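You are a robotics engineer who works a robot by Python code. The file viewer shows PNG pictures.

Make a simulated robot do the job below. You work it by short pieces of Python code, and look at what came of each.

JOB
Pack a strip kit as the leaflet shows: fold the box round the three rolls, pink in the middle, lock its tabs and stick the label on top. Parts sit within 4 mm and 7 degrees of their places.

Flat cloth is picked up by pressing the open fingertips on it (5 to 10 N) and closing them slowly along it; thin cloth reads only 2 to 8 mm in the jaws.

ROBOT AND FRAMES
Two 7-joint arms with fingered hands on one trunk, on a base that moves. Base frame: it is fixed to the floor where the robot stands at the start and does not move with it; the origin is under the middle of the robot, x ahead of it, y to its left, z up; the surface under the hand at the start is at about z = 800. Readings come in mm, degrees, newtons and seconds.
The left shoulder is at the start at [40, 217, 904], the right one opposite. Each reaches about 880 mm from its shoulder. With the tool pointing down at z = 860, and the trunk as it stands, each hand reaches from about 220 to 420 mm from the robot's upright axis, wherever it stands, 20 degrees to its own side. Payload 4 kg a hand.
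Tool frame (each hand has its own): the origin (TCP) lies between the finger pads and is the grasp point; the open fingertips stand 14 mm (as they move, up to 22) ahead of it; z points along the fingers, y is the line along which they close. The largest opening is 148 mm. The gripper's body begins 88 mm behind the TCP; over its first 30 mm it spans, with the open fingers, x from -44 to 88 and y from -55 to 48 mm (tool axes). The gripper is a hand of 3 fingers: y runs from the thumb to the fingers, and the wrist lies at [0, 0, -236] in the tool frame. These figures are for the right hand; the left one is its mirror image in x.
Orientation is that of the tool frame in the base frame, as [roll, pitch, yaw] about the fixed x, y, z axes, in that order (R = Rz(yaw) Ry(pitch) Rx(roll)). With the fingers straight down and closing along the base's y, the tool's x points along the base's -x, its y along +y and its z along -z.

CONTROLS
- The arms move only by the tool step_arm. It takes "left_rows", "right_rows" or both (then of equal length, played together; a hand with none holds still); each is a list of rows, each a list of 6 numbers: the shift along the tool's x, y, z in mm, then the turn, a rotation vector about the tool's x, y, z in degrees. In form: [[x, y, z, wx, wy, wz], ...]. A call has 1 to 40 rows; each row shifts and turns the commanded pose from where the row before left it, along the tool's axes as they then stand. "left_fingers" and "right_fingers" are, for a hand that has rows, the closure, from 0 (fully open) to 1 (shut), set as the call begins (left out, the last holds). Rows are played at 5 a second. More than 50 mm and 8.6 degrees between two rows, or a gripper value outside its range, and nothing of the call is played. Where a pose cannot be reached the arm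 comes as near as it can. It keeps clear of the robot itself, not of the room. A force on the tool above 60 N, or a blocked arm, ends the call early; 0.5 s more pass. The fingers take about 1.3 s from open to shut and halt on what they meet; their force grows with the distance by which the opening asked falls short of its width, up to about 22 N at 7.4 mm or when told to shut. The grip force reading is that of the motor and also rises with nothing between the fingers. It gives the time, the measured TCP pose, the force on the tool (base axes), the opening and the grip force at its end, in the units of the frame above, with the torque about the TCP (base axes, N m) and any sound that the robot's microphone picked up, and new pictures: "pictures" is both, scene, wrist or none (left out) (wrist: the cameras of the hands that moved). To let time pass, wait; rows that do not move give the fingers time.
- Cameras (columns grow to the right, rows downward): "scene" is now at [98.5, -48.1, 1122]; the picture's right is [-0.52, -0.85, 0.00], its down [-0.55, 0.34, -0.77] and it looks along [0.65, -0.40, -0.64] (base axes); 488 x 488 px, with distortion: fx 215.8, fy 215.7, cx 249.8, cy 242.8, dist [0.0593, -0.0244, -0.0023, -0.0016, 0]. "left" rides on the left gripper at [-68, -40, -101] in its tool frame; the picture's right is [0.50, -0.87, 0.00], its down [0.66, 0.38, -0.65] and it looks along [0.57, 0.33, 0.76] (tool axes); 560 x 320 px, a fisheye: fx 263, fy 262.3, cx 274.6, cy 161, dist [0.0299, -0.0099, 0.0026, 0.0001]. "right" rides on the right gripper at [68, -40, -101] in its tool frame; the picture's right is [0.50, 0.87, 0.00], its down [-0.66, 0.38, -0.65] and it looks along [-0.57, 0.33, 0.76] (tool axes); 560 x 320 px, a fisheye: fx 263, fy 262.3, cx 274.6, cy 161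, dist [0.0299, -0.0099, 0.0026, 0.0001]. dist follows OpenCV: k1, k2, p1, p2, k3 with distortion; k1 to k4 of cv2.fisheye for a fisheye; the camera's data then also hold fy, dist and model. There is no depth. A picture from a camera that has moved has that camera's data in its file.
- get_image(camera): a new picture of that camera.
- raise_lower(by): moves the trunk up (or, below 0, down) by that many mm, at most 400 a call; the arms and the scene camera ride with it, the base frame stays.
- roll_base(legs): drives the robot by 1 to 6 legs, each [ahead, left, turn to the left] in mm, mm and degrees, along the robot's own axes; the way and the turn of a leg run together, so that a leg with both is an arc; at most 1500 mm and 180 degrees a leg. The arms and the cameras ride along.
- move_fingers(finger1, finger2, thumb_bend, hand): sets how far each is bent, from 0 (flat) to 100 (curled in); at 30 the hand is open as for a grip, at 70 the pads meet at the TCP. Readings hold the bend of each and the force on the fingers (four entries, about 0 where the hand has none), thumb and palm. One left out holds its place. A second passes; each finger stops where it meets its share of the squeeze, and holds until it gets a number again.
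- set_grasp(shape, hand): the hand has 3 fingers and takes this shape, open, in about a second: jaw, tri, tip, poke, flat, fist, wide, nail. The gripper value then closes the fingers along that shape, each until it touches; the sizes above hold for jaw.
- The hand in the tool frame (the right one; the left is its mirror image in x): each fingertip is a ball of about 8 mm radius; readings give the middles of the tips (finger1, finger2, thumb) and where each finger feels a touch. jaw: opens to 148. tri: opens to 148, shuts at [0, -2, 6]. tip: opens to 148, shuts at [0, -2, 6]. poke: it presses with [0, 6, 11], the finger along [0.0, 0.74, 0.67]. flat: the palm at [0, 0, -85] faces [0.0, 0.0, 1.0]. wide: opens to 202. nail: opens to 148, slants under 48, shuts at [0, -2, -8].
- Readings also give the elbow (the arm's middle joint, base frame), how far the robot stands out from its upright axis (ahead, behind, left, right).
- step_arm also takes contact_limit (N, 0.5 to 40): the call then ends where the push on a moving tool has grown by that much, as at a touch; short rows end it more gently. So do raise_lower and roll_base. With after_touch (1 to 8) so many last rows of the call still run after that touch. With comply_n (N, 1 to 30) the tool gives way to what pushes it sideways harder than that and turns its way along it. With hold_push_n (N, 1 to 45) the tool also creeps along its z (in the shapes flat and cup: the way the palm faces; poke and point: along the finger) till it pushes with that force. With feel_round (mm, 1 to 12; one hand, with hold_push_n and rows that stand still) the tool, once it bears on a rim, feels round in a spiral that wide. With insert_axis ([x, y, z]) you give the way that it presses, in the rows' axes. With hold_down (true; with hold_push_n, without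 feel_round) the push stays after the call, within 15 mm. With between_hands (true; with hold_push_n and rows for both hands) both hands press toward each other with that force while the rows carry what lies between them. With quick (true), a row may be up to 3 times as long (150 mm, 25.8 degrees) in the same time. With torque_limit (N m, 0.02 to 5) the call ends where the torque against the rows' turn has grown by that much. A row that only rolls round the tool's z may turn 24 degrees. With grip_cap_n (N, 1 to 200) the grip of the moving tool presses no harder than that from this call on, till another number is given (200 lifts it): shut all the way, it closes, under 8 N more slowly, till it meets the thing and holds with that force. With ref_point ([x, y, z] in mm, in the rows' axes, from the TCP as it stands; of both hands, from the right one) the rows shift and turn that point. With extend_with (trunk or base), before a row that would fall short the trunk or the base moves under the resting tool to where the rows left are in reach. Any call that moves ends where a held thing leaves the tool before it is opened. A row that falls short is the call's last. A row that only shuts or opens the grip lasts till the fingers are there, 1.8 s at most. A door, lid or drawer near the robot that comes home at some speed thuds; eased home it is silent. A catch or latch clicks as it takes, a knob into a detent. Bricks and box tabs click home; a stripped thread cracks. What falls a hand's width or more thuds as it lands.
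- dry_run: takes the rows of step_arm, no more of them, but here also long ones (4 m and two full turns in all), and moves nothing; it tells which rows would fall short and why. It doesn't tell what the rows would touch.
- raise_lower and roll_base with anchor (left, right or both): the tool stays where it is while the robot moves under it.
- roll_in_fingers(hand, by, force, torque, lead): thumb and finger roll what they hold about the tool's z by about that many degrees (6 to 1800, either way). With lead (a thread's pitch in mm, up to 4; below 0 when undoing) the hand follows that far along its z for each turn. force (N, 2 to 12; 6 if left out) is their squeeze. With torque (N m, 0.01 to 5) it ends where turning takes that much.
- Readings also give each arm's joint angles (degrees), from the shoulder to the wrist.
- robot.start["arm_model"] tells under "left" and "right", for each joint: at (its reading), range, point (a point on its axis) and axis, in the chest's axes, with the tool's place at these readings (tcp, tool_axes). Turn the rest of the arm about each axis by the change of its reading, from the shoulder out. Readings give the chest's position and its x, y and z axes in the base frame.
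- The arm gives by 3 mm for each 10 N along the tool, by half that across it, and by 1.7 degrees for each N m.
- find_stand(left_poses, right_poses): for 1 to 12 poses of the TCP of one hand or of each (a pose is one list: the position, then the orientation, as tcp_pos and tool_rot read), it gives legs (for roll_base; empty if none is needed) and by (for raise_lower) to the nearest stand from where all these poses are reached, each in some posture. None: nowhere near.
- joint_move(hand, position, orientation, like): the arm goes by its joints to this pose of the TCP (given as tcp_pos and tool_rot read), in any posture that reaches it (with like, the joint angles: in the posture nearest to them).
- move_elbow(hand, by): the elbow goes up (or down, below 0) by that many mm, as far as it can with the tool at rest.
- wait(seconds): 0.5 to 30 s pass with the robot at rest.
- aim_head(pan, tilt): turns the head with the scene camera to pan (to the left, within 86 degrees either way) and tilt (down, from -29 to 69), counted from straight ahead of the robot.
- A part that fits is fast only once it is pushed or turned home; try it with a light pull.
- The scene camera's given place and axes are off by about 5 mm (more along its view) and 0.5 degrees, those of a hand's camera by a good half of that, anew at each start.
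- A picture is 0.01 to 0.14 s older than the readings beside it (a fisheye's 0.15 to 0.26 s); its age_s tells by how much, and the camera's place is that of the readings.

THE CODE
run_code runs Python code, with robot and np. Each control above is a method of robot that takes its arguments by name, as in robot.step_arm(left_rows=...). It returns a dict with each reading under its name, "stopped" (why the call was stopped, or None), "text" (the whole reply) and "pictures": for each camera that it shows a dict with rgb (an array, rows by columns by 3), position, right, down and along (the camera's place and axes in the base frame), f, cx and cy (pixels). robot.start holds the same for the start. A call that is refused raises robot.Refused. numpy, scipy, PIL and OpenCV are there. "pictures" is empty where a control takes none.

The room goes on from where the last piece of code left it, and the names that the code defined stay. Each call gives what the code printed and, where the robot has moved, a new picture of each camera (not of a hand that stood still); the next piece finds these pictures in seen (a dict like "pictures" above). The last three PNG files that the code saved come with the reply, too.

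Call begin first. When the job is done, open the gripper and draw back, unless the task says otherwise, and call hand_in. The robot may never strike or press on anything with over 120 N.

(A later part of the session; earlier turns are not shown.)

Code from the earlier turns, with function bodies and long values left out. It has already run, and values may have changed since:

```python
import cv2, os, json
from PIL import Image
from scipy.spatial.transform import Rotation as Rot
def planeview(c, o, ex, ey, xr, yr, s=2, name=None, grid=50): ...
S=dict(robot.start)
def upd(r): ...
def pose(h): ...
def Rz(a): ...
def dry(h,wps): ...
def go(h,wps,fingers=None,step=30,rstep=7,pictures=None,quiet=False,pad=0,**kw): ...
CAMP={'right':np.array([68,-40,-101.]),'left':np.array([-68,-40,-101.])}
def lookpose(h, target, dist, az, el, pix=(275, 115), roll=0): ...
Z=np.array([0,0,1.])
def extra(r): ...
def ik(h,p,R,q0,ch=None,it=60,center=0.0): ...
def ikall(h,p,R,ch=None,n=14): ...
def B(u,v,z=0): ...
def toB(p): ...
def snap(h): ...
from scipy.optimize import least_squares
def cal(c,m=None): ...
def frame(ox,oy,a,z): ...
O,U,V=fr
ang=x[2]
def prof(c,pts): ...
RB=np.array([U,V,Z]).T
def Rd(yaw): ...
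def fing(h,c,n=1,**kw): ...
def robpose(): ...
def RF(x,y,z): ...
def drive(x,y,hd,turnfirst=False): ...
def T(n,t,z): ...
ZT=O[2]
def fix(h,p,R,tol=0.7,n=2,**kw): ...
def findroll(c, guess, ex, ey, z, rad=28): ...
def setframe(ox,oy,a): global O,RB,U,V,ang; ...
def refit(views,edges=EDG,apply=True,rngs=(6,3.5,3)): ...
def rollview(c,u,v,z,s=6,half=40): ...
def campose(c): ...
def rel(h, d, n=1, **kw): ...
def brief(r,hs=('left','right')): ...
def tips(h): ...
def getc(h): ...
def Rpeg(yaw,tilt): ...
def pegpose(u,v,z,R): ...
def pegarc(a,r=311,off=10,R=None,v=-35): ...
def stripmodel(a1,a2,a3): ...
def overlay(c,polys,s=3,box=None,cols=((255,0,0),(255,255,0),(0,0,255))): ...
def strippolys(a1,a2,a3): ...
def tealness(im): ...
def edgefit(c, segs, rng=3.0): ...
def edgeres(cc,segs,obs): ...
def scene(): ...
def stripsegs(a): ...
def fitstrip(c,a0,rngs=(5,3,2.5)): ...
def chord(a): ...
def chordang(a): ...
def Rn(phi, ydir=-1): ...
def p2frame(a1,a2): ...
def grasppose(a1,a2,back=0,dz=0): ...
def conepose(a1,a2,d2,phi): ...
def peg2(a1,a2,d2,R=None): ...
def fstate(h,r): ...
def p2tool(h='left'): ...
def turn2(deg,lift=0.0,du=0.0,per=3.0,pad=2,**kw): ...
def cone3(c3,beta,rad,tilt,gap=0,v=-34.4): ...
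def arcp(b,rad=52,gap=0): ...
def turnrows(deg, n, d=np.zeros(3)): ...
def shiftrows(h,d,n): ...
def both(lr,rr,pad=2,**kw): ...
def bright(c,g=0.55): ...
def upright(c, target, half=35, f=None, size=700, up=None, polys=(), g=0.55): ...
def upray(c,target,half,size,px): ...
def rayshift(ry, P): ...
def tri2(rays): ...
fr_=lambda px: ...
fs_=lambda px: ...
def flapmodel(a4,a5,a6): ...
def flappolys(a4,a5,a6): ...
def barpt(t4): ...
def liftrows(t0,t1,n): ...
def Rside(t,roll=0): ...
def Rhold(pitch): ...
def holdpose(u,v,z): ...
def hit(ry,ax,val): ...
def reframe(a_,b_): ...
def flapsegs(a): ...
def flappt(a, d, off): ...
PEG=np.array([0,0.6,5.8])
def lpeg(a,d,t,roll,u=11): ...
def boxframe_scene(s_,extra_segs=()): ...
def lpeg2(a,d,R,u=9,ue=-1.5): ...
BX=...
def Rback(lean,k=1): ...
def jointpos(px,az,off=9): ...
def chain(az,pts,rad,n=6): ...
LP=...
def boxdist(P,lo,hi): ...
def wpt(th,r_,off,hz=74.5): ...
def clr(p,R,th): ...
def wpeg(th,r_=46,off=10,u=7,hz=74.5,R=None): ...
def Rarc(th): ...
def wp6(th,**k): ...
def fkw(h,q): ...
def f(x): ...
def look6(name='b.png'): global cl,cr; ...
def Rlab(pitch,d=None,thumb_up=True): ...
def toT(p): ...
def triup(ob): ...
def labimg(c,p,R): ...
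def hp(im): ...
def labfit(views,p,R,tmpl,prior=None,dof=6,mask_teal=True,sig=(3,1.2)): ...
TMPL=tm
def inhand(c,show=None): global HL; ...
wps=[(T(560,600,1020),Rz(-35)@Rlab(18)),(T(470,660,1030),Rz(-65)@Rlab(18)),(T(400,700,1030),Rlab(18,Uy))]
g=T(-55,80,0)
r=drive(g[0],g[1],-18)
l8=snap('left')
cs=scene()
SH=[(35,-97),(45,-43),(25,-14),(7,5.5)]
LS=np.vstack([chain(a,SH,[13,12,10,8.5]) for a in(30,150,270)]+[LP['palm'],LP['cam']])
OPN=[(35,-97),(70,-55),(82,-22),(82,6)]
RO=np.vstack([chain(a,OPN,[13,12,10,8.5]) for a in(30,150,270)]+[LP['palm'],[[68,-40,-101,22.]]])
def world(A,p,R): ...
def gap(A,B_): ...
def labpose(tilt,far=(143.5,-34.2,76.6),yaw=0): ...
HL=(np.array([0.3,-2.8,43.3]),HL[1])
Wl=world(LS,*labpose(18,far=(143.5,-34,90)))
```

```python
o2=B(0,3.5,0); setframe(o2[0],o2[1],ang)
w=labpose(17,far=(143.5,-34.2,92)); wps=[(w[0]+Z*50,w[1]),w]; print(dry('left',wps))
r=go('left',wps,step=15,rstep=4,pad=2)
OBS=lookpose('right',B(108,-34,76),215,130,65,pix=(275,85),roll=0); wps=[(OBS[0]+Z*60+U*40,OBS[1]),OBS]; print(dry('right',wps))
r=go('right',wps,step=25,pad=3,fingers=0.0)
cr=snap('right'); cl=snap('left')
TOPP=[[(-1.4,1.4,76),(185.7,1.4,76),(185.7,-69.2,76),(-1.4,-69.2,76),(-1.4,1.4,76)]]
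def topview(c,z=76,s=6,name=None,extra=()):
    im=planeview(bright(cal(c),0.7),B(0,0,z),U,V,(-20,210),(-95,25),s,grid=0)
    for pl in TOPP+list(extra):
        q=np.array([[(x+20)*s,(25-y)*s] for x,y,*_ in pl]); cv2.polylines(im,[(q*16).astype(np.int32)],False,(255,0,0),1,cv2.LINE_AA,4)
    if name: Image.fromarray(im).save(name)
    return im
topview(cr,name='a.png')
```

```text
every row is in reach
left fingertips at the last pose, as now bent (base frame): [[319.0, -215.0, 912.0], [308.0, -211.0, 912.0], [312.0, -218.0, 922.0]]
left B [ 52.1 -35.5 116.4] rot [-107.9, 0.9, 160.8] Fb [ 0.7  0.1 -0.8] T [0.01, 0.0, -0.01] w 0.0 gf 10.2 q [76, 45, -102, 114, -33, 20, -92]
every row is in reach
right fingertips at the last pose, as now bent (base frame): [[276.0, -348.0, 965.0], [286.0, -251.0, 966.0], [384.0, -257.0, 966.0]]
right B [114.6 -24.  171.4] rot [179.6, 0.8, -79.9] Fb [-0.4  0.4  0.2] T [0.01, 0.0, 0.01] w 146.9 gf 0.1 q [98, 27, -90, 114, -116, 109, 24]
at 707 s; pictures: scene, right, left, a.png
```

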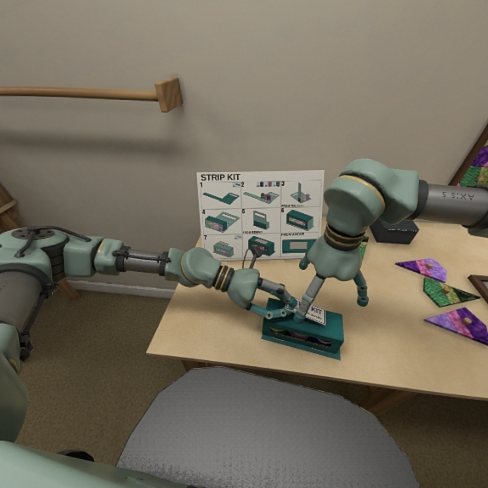

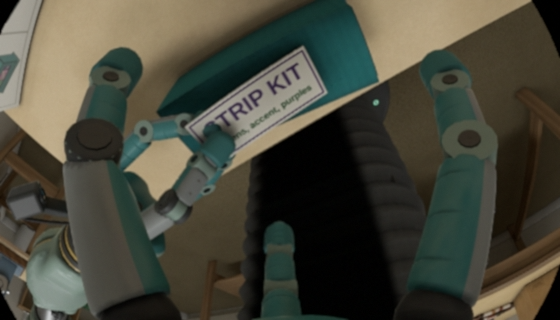

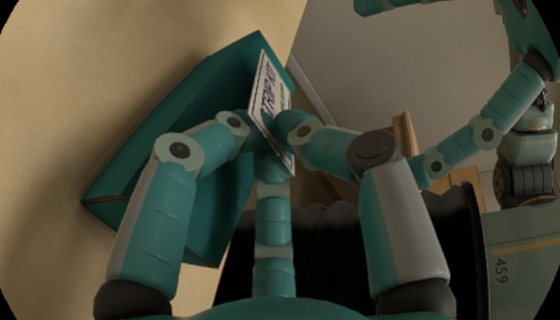

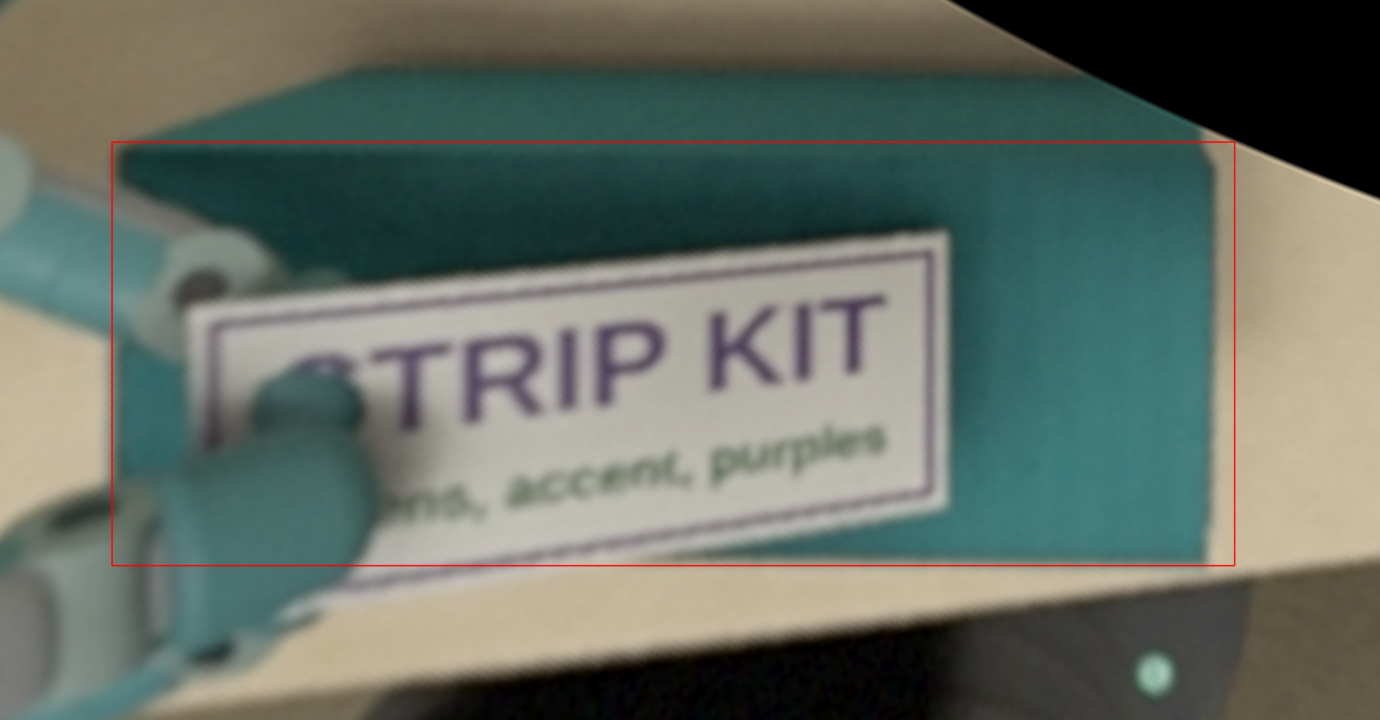

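```python
def topfit(c,apply=True,wid=184.3):
    # fit top outline (left, right, front edges, back bottom edge) -> frame + height
    global ZTOP
    for rg in (4,2.5):
        def mk(z): return [((0,-66,z),(0,-3,z),(3,0,0)),((wid,-66,z),(wid,-8,z),(-3,0,0)),((5,-69.2,z),(180,-69.2,z),(0,3,0)),((10,1.5,z-75),(175,1.5,z-75),(0,0,3))]
        obs=edgefit(c,mk(ZTOP),rg); o0=(O[0],O[1],ang); cc=cal(c)
        def f(y):
            setframe(*y[:3]); return np.r_[edgeres(cc,mk(y[3]),obs),(y[:2]-o0[:2])/50,(y[3]-75)/30]
        s=least_squares(f,np.r_[o0,ZTOP],loss='soft_l1',f_scale=0.3); setframe(*o0); o2,u2,v2=frame(*s.x[:3],ZT)
        print('n',np.bincount([o[0] for o in obs],minlength=4).tolist(),'shift',toB(o2)[:2],'dang',round(s.x[2]-ang,2),'ztop',round(s.x[3],1),'med',round(float(np.median(abs(s.fun))),2))
        if apply: setframe(*s.x[:3]); ZTOP=s.x[3]
ZTOP=74.5
topfit(cr)
def labnow(c,guess=None):
    if guess is None: p,R=pose('left'); guess=(p+R@HL[0],R@HL[1])
    p_,R_,sc=labfit([c],*guess,TMPL,sig=(6,3,1.5)); a=RB.T@R_[:,0]; b=RB.T@R_[:,1]
    far=toB(p_+R_[:,0]*51.7)
    print('centre',toB(p_).round(1),'far',far.round(1),'yaw %.1f tilt %.1f roll %.1f score %.3f'%(np.degrees(np.arctan2(a[1],a[0])),-np.degrees(np.arcsin(a[2])),np.degrees(np.arcsin(b[2])),sc))
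    return p_,R_
lp=labnow(cr); p,R=pose('left'); print('by left arm',toB(p+R@HL[0]),toB(p+R@HL[0]+R@HL[1][:,0]*51.7))
TOPP=[[(0,1.4,76),(184.3,1.4,76),(184.3,-69.2,76),(0,-69.2,76),(0,1.4,76)],[(40.7,-12.3),(143.7,-12.3),(143.7,-55.7),(40.7,-55.7),(40.7,-12.3)]]
_=topview(cr,ZTOP,name='a.png')
```

```text
n [3, 7, 8, 18] shift [-1.2  1.1] dang -0.64 ztop 74.8 med 0.08
n [3, 7, 8, 18] shift [-0.2 -0.2] dang 0.06 ztop 74.9 med 0.13
centre [ 91.3 -31.7 103.2] far [140.5 -31.7  87.5] yaw 0.0 tilt 17.7 roll 0.3 score 0.930
by left arm [ 95.9 -34.1 106.7] [145.4 -33.5  91.7]
at 707 s; pictures: a.png
```

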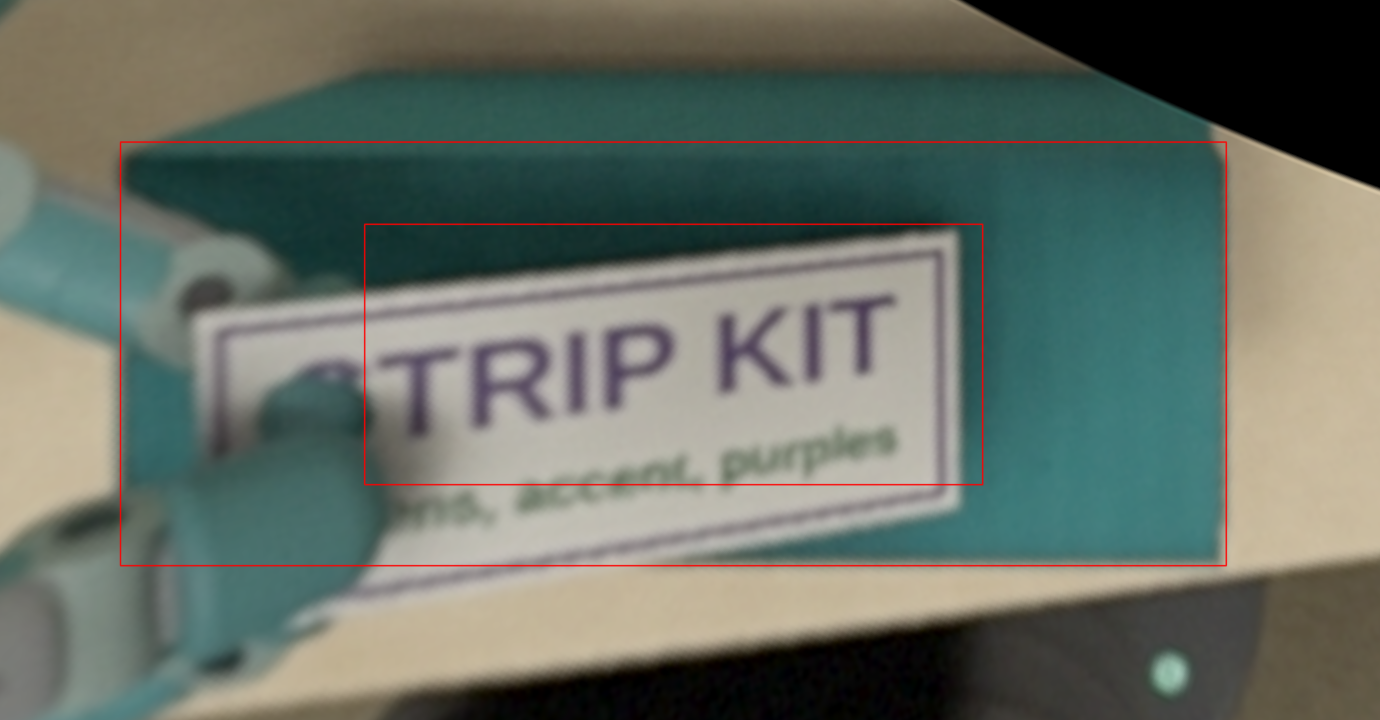

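```python
r=rel('left',U*2.0-V*1.8-Z*11,6,pad=3); brief(r,('left',))
cr=getc('right'); lp=labnow(cr); p,R=pose('left'); print('by left arm',toB(p+R@HL[0]),toB(p+R@HL[0]+R@HL[1][:,0]*51.7))
cl=getc('left'); inhand(cl)
TOPP=[[(0,-0.7,76),(183.8,-0.7,76),(183.8,-68.2,76),(0,-68.2,76),(0,-0.7,76)],[(40.7,-12.6),(143.1,-12.6),(143.1,-56.3),(40.7,-56.3),(40.7,-12.6)]]
_=topview(cr,ZTOP,name='a.png')
```

```text
left B [ 56.5 -36.8 107.3] rot [-107.9, 0.8, 160.8] Fb [-1.  -0.2  0.3] T [0.01, 0.05, -0.03] w 0.0 gf 10.0 q [74, 44, -102, 114, -34, 19, -93]
centre [ 94.2 -33.5  92.6] far [143.5 -33.3  77.3] yaw 0.2 tilt 17.2 roll 0.4 score 0.935
by left arm [ 98.5 -35.7  96.7] [148.  -35.1  81.7]
label in tool [-0.2 -1.1 56.8] rot(roll,pitch down,yaw left) [-0.9  2.8 -5.4] pinch in label [-50.5  -5.   -1.6] score 0.545
at 709 s; pictures: scene, left, a.png
```

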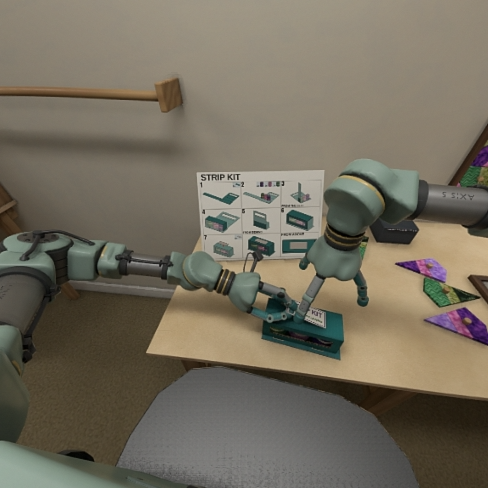

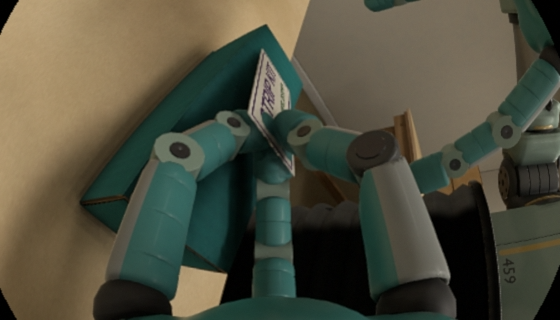

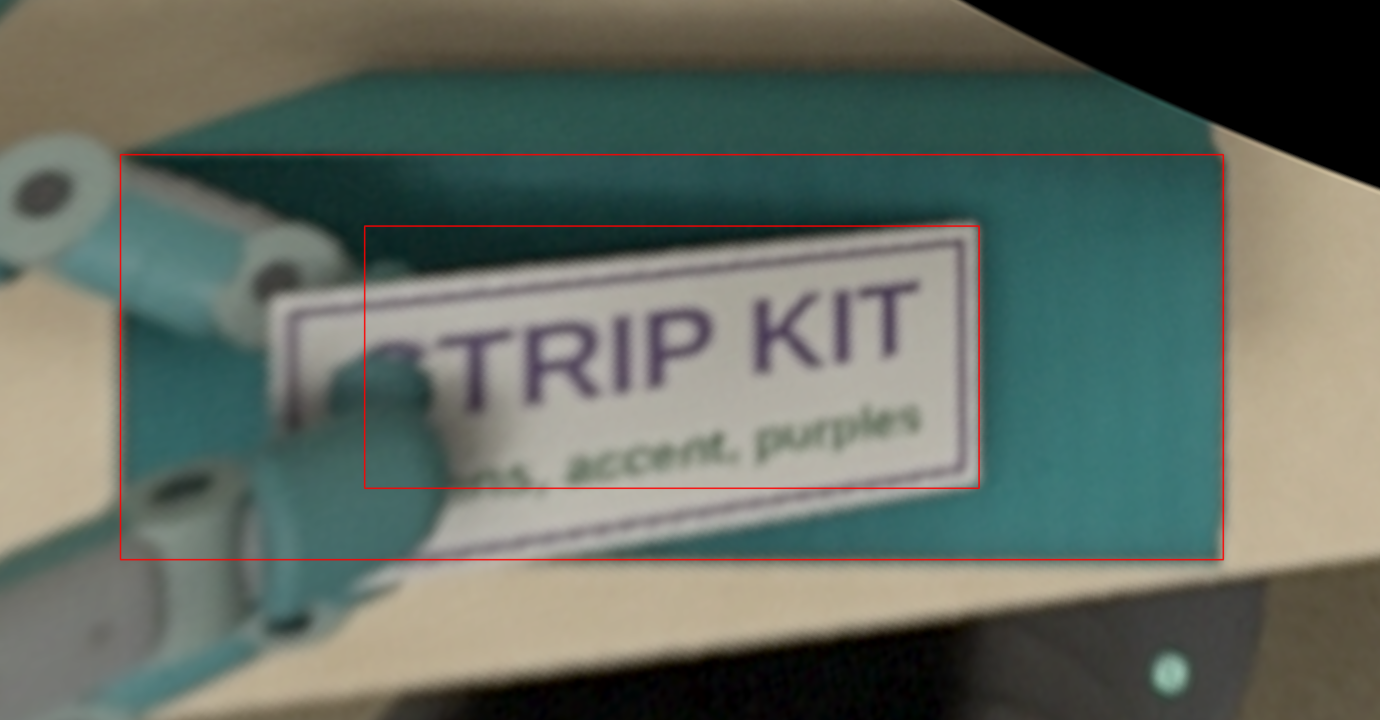

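```python
BASEH=np.array([[0,0,1.],[-1,0,0],[0,-1,0]]).T
HL=(np.array([0.3,-2.8,43.3]),BASEH@Rot.from_rotvec(np.radians([-0.4,-1.1,-1.2])).as_matrix())
r=rel('left',-U*0.8-V*1.6-Z*3,3,pad=3); brief(r,('left',))
cr=getc('right'); lp=labnow(cr,lp); a=topview(cr,ZTOP,s=4)
r=rel('left',-Z*3,3,pad=3); brief(r,('left',)); fstate('left',r)
cr=getc('right'); lp=labnow(cr,lp); b=topview(cr,ZTOP,s=4)
Image.fromarray(np.vstack([a,b])).save('a.png')
```

```text
left B [ 54.7 -39.4 103.9] rot [-107.9, 0.9, 160.8] Fb [ 0.1 -0.5  0. ] T [0.01, -0.02, 0.02] w 0.0 gf 9.8 q [73, 44, -102, 114, -34, 19, -93]
centre [ 93.7 -34.3  89.7] far [143.  -34.2  74.2] yaw 0.1 tilt 17.4 roll 0.3 score 0.937
left B [ 56.6 -38.4  99.6] rot [-107.8, 0.9, 160.8] Fb [ 0.7 -0.8  0.3] T [0.02, 0.05, 0.0] w 0.0 gf 9.5 q [73, 44, -102, 113, -34, 19, -94]
 forces [0.1, 0.1, 0.0, 0.1, 10.2, 0.0] tips [[-5.5, 3.9, 5.5], [5.7, 4.1, 4.9], [0.3, -6.9, 5.8]] bend [71.0, 71.0, 70.0] touch [None, None, [0.7, -1.5, 6.0]]
centre [ 94.1 -34.9  87.3] far [143.6 -35.   72.7] yaw -0.1 tilt 16.4 roll 0.1 score 0.937
at 712 s; pictures: scene, left, a.png
```

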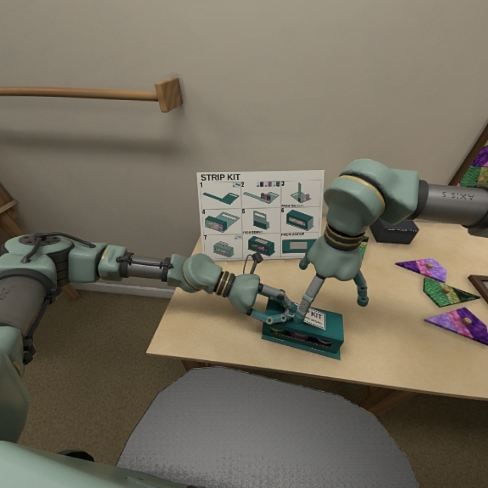

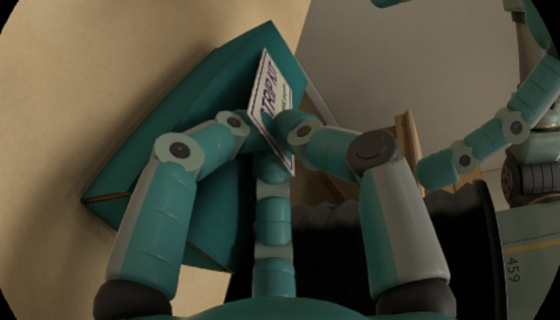

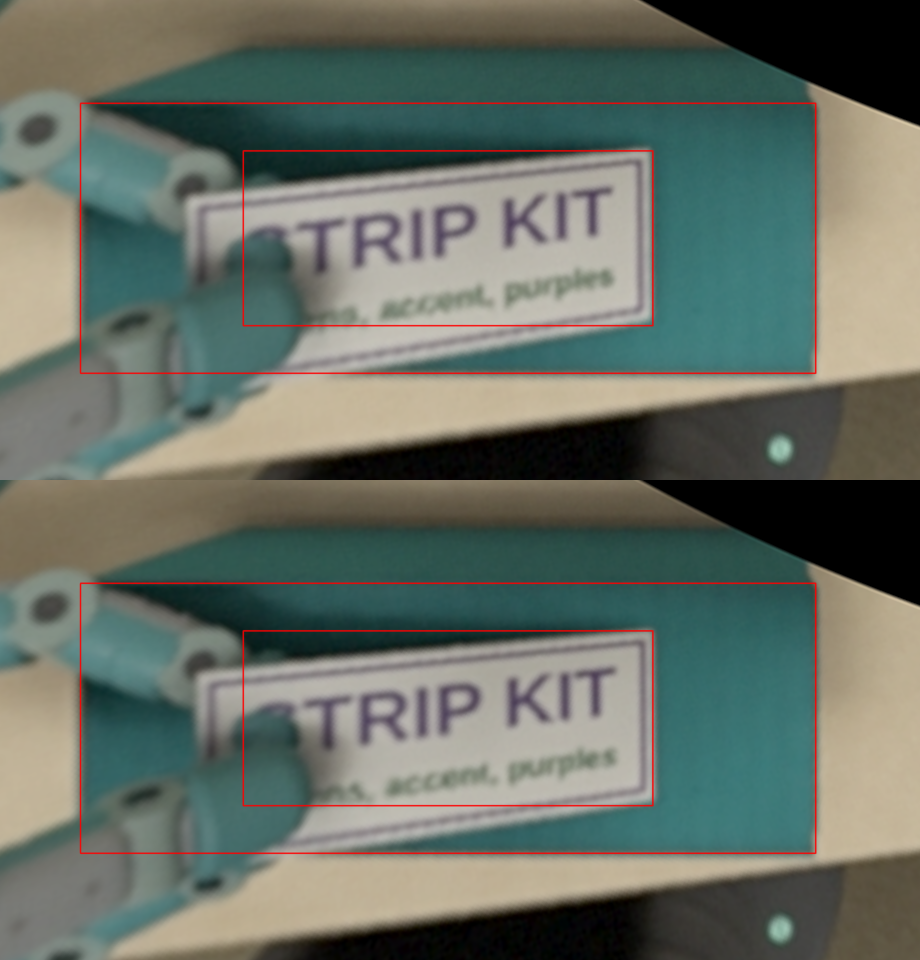

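```python
p,R=pose('right'); x=R[:,0]-Z*(R[:,0]@Z); x/=np.linalg.norm(x); RPR=np.array([x,np.cross(-Z,x),-Z]).T
r=go('right',[(B(150,-34,160),RPR)],step=15,pad=1)
r=fing('right',1.0,8,grip_cap_n=10); print(tips('right')-toB(pose('right')[0]))
r=go('right',[(B(139.5,-34.2,110),RPR),(B(139.5,-34.2,97),RPR)],step=8,pad=3); fstate('right',r); print(tips('right'))
cr=getc('right'); cl=getc('left')
Image.fromarray(np.vstack([topview(cr,ZTOP,s=5),cv2.resize(upright(cl,(120,-34,85),50,size=800,polys=TOPP[:1]),(1150,600))])).save('a.png')
```

```text
right B [149.4 -35.2 159.7] rot [-180.0, 0.2, -79.9] Fb [ 0.5 -0.7  0.4] T [0.08, -0.01, 0.01] w 146.9 gf 0.1 q [98, 32, -91, 120, -118, 108, 24]
[[ 7.3  0.1 -6. ]
 [-3.  -5.2 -6.5]
 [-3.4  6.2 -5.9]]
right B [140.4 -33.4  96.6] rot [180.0, -0.4, -79.9] Fb [-0.8 -0.9  1. ] T [-0.04, -0.01, 0.03] w 0.0 gf 10.1 q [91, 30, -95, 119, -125, 104, 28]
 forces [0.0, 0.0, 0.1, 0.0, 0.1, 0.0] tips [[6.3, 3.7, 6.0], [-5.3, 2.9, 6.5], [0.3, -7.1, 5.9]] bend [70.0, 70.0, 70.0] touch None
[[147.7 -33.3  90.6]
 [137.4 -38.6  90.1]
 [137.  -27.1  90.7]]
at 722 s; pictures: scene, right, a.png
```

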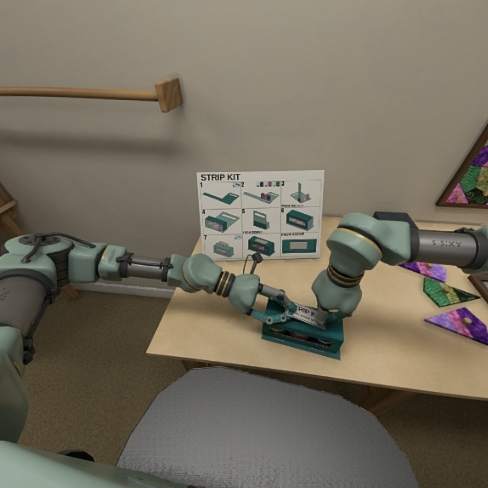

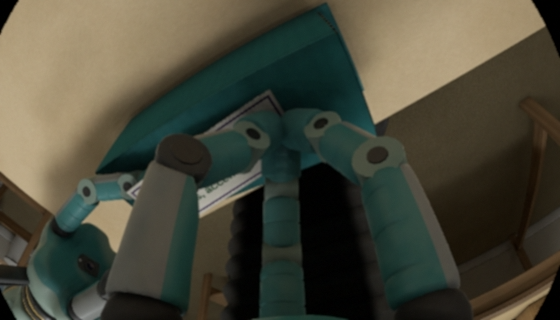

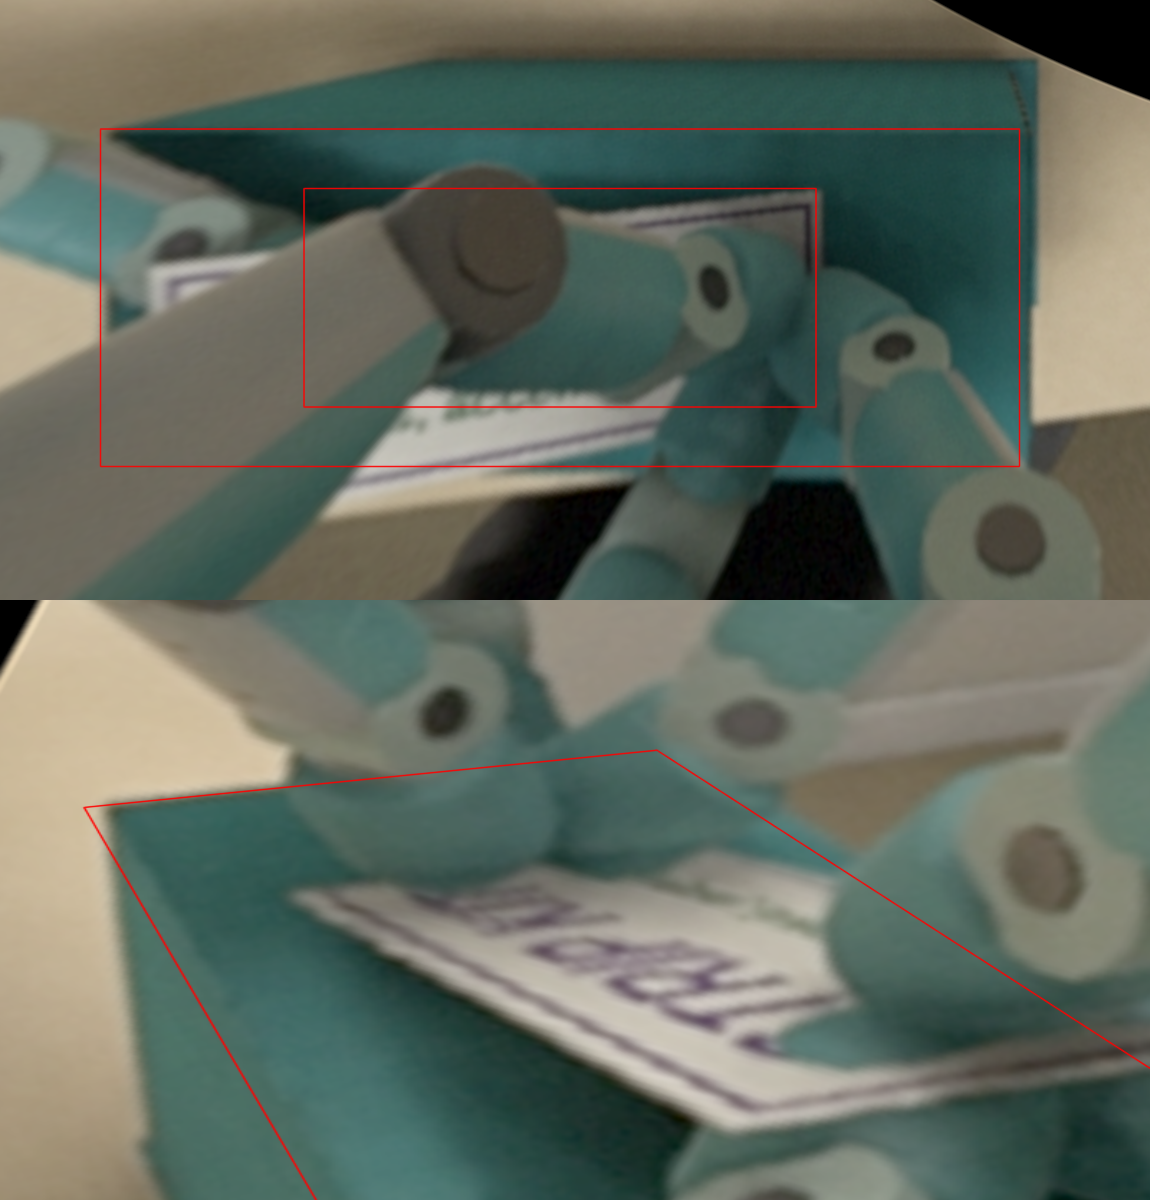

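```python
r=rel('right',-U*1.5-V*0.8-Z*2.5,2,pad=1); fstate('right',r)
r=upd(robot.step_arm(right_rows=[[0]*6]*8,hold_push_n=2.0,hold_down=True)); brief(r); fstate('right',r); print(tips('right')); fstate('left',r)
cr=getc('right'); cl=getc('left')
Image.fromarray(np.vstack([topview(cr,ZTOP,s=5),cv2.resize(upright(cl,(120,-34,85),50,size=800,polys=TOPP[:1]),(1150,600))])).save('a.png')
```

```text
forces [0.0, 0.1, 0.1, 0.0, 0.1, 0.1] tips [[6.3, 3.7, 6.0], [-5.3, 2.9, 6.5], [0.3, -7.1, 5.9]] bend [70.0, 71.0, 70.0] touch None
left B [ 56.3 -38.5  99.3] rot [-107.9, 0.9, 160.8] Fb [-0.   0.6  0.3] T [0.01, 0.0, -0.01] w 0.0 gf 10.5 q [73, 44, -102, 113, -34, 20, -94]
right B [138.6 -33.1  95.9] rot [-179.9, -0.4, -79.9] Fb [ 0.8 -0.4  2.2] T [0.0, -0.01, -0.03] w 0.0 gf 9.8 q [91, 30, -95, 119, -125, 104, 28]
 forces [0.0, 0.1, 0.0, 0.0, 0.0, 0.0] tips [[6.3, 3.7, 6.0], [-5.3, 2.9, 6.5], [0.3, -7.1, 5.9]] bend [70.0, 71.0, 70.0] touch None
[[145.9 -33.   89.9]
 [135.6 -38.3  89.4]
 [135.2 -26.8  90. ]]
 forces [0.1, 0.0, 0.0, 0.0, 10.1, 0.1] tips [[-5.2, 3.5, 5.0], [5.7, 4.1, 4.9], [0.3, -6.9, 5.8]] bend [71.0, 71.0, 70.0] touch [None, None, [0.3, -2.9, 5.9]]
at 725 s; pictures: scene, a.png
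```

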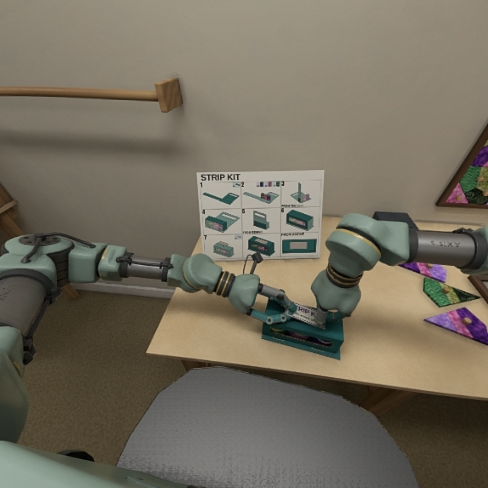

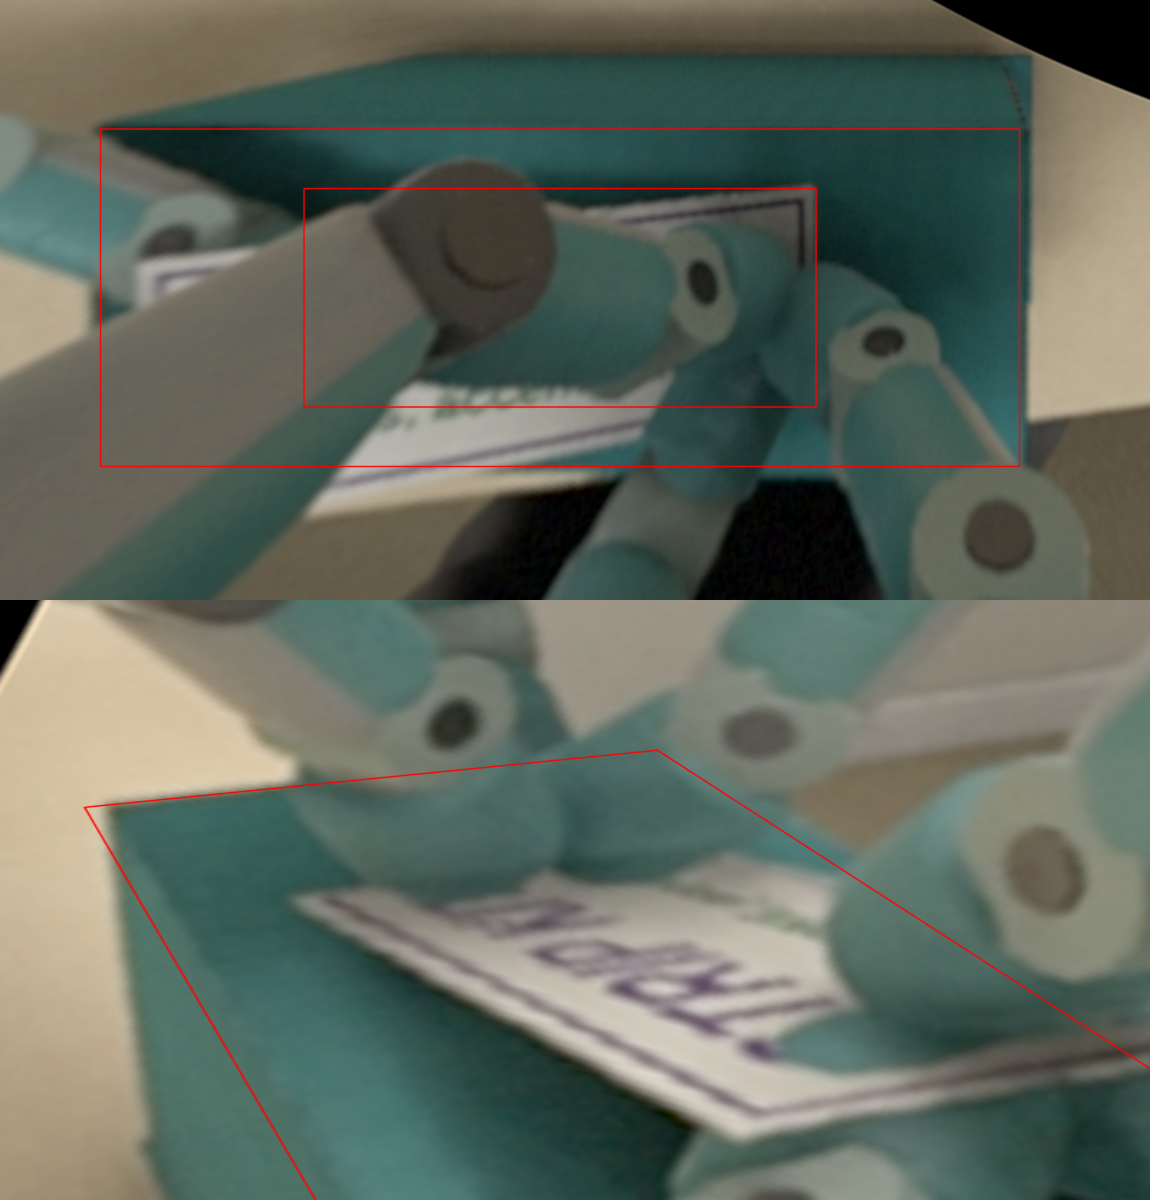

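```python
print(r['text'][-900:])
r=upd(robot.wait(seconds=1.5)); print(r['text'][-1500:])
```

```text
1065.0]
right_tcp_pos: [287.0, -289.7, 896.7]
right_tool_rot: [-179.9, -0.4, -79.9]
right_wrist_force: [-0.7, -0.6, 2.2]
right_mean force: [-0.07, -0.34, 2.16]
right_still pressing with: 2
right_torque: [0.0, -0.01, -0.03]
right_grip_width: 0.0
right_finger_force: 9.8
right_shape: jaw
right_bend: [70.0, 71.0, 70.0]
right_finger forces: [0.0, 0.1, 0.0, 0.0, 0.0, 0.0]
right_fingertips: [[6.3, 3.7, 6.0], [-5.3, 2.9, 6.5], [0.3, -7.1, 5.9]]
right_joint angles: [90.8, 30.3, -95.2, 119.4, -124.9, 103.7, 28.5]
right_elbow: [162.6, -538.0, 1157.9]
right joints allow a turn about the tool's z of: [170.0, -210.0]
trunk travel left (down, up): [-326.0, 180.0]
robot x, y, heading: [-76.1, -67.7, -18.0]
stands out: [506.0, 276.0, 521.0, 437.0]
chest position: [-69.0, -68.3, 1154.1]
chest axes: [[0.9511, -0.3088, -0.0042], [0.3088, 0.9511, -0.0004], [0.0041, -0.0009, 1.0]]
head pan, tilt: [12.0, 42.0]
time: 726.1
left_tcp_pos: [311.4, -210.8, 900.1]
left_tool_rot: [-107.8, 0.9, 160.8]
left_wrist_force: [-0.4, 0.5, -1.0]
left_mean force: [0.05, 0.41, -0.08]
left_torque: [0.0, 0.01, -0.01]
left_grip_width: 0.0
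left_finger_force: 9.7
left_shape: jaw
left_bend: [71.0, 71.0, 70.0]
left_finger forces: [0.1, 0.1, 0.1, 0.0, 10.0, 0.1]
left_fingertips: [[-5.2, 3.5, 5.0], [5.7, 4.1, 4.9], [0.3, -6.9, 5.8]]
left_touch: [-, -, [0.5, -2.3, 5.7]]
left_joint angles: [72.7, 44.4, -101.9, 113.1, -33.9, 19.5, -93.9]
left_elbow: [357.3, 267.0, 1065.0]
right_tcp_pos: [287.2, -289.6, 896.7]
right_tool_rot: [-179.9, -0.4, -79.9]
right_wrist_force: [-0.4, -1.5, 2.9]
right_mean force: [-0.51, -0.63, 1.94]
right_still pressing with: 2
right_torque: [0.01, -0.01, -0.02]
right_grip_width: 0.0
right_finger_force: 10.3
right_shape: jaw
right_bend: [70.0, 71.0, 70.0]
right_finger forces: [0.0, 0.1, 0.0, 0.0, 0.0, 0.0]
right_fingertips: [[6.3, 3.7, 6.0], [-5.3, 2.9, 6.5], [0.3, -7.1, 5.9]]
right_joint angles: [90.8, 30.2, -95.2, 119.3, -124.8, 103.7, 28.5]
right_elbow: [162.6, -538.0, 1157.9]
trunk travel left (down, up): [-326.0, 180.0]
robot x, y, heading: [-76.1, -67.7, -18.0]
stands out: [506.0, 276.0, 521.0, 437.0]
chest position: [-69.0, -68.2, 1154.1]
chest axes: [[0.9511, -0.3088, -0.0042], [0.3088, 0.9511, -0.0004], [0.0041, -0.0009, 1.0]]
head pan, tilt: [12.0, 42.0]
at 726 s; pictures: scene
```

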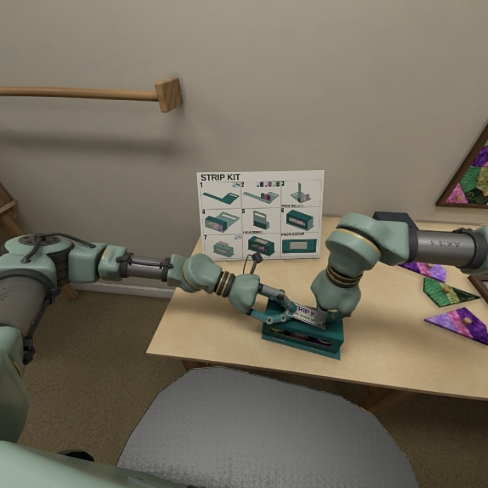

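```python
r=rel('left',Z*2,2,fingers=0.86,pad=3); brief(r); fstate('left',r); print(tips('left'),S.get('right_mean force'),r.get('right_still pressing with'))
cr=getc('right'); cl=getc('left')
def show2(name='a.png'):
    Image.fromarray(np.vstack([topview(cr,ZTOP+1.5,s=5)[:600,:1150],cv2.resize(upright(cl,(85,-34,88),62,size=1000,polys=()),(1150,862))])).save(name)
show2()
```

```text
left B [ 55.2 -39.4 102.1] rot [-107.9, 0.8, 160.8] Fb [ 0.8 -0.1 -0.3] T [0.01, 0.02, 0.02] w 21.2 gf 0.1 q [73, 44, -102, 114, -34, 19, -94]
right B [137.2 -34.   95.4] rot [-179.9, -0.4, -79.9] Fb [-0.6  0.1  2.8] T [0.0, -0.01, 0.0] w 0.0 gf 9.8 q [91, 30, -95, 119, -125, 104, 29]
 forces [0.3, 0.1, 0.1, 0.1, 0.0, 0.1] tips [[-15.4, 8.4, 5.2], [14.5, 9.4, 5.4], [-0.1, -17.7, 5.8]] bend [65.0, 65.0, 64.0] touch None
[[ 57.1 -23.8  92.7]
 [ 57.9 -53.6  91.3]
 [ 66.2 -39.1 117.2]] [-0.09, -0.89, 1.56] 2
at 727 s; pictures: scene, left, a.png
```

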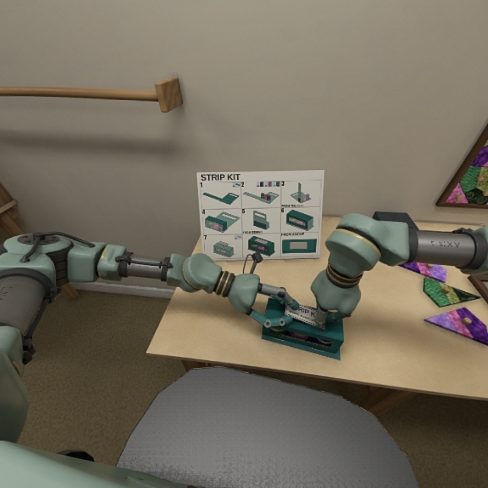

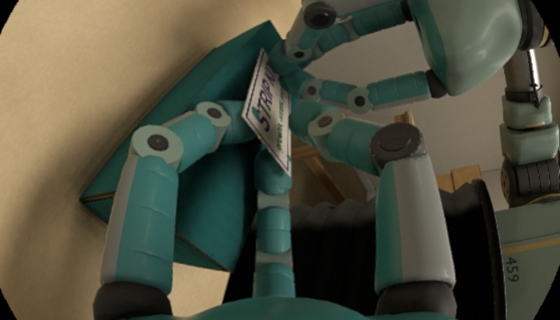

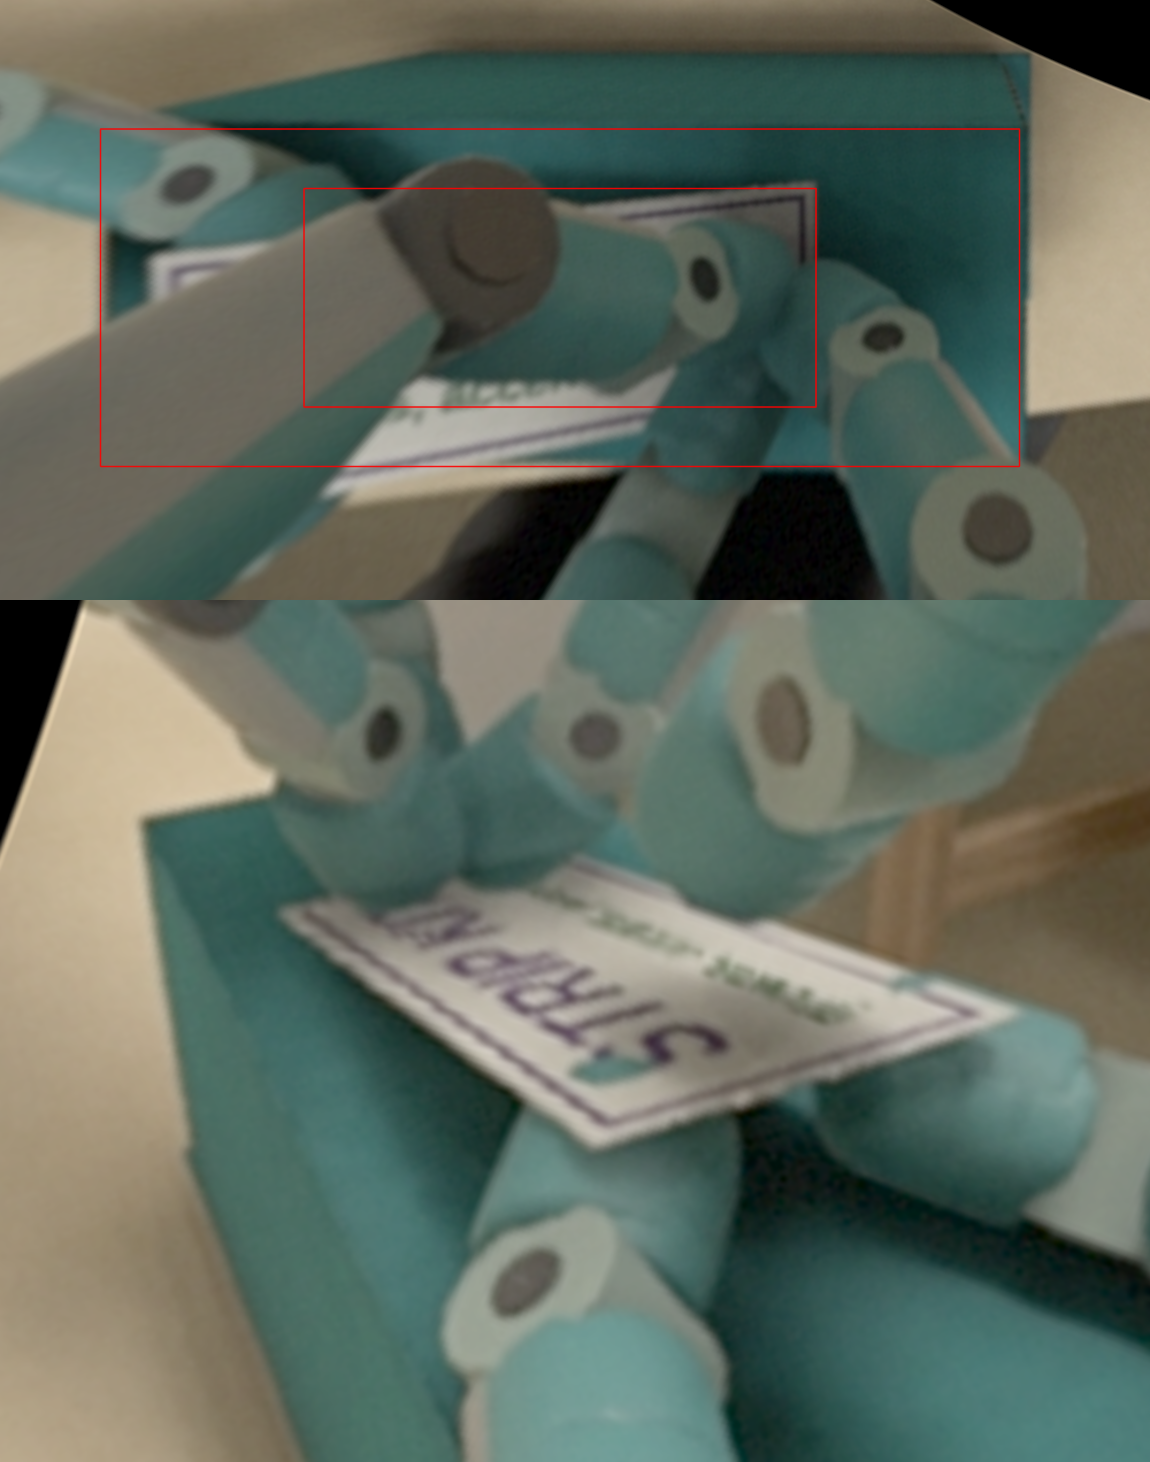

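```python
r=rel('left',-U*14-Z*1.5,8,pad=1); print(extra(r),S['left_finger forces'],S.get('right_mean force'))
r=rel('left',-U*20-Z*1.0,10,pad=3); print(extra(r)); brief(r); fstate('left',r); print(tips('left'),S.get('right_mean force'),r.get('right_still pressing with'))
cr=getc('right'); cl=getc('left'); show2()
```

```text
[] [0.2, 0.1, 0.1, 0.0, 0.1, 0.1] [-0.09, -0.89, 1.56]
[]
left B [ 22.  -38.7  99. ] rot [-107.9, 0.9, 160.8] Fb [ 0.5 -0.5  0.1] T [0.02, 0.0, -0.02] w 21.4 gf 0.1 q [72, 49, -101, 112, -32, 25, -100]
right B [138.1 -34.3  92.2] rot [180.0, -0.4, -79.9] Fb [ 0.1 -0.5  1.7] T [0.01, 0.02, -0.02] w 0.0 gf 10.5 q [90, 30, -96, 119, -125, 103, 29]
 forces [0.0, 0.0, 0.0, 0.1, 0.0, 0.1] tips [[-15.7, 8.7, 5.5], [16.1, 9.2, 5.2], [-0.1, -17.7, 5.8]] bend [65.0, 65.0, 64.0] touch None
[[ 24.  -22.8  89.3]
 [ 24.6 -54.6  88.4]
 [ 32.9 -38.5 114.1]] [-0.1, 0.29, 1.35] 2
at 732 s; pictures: scene, right, left, a.png
```

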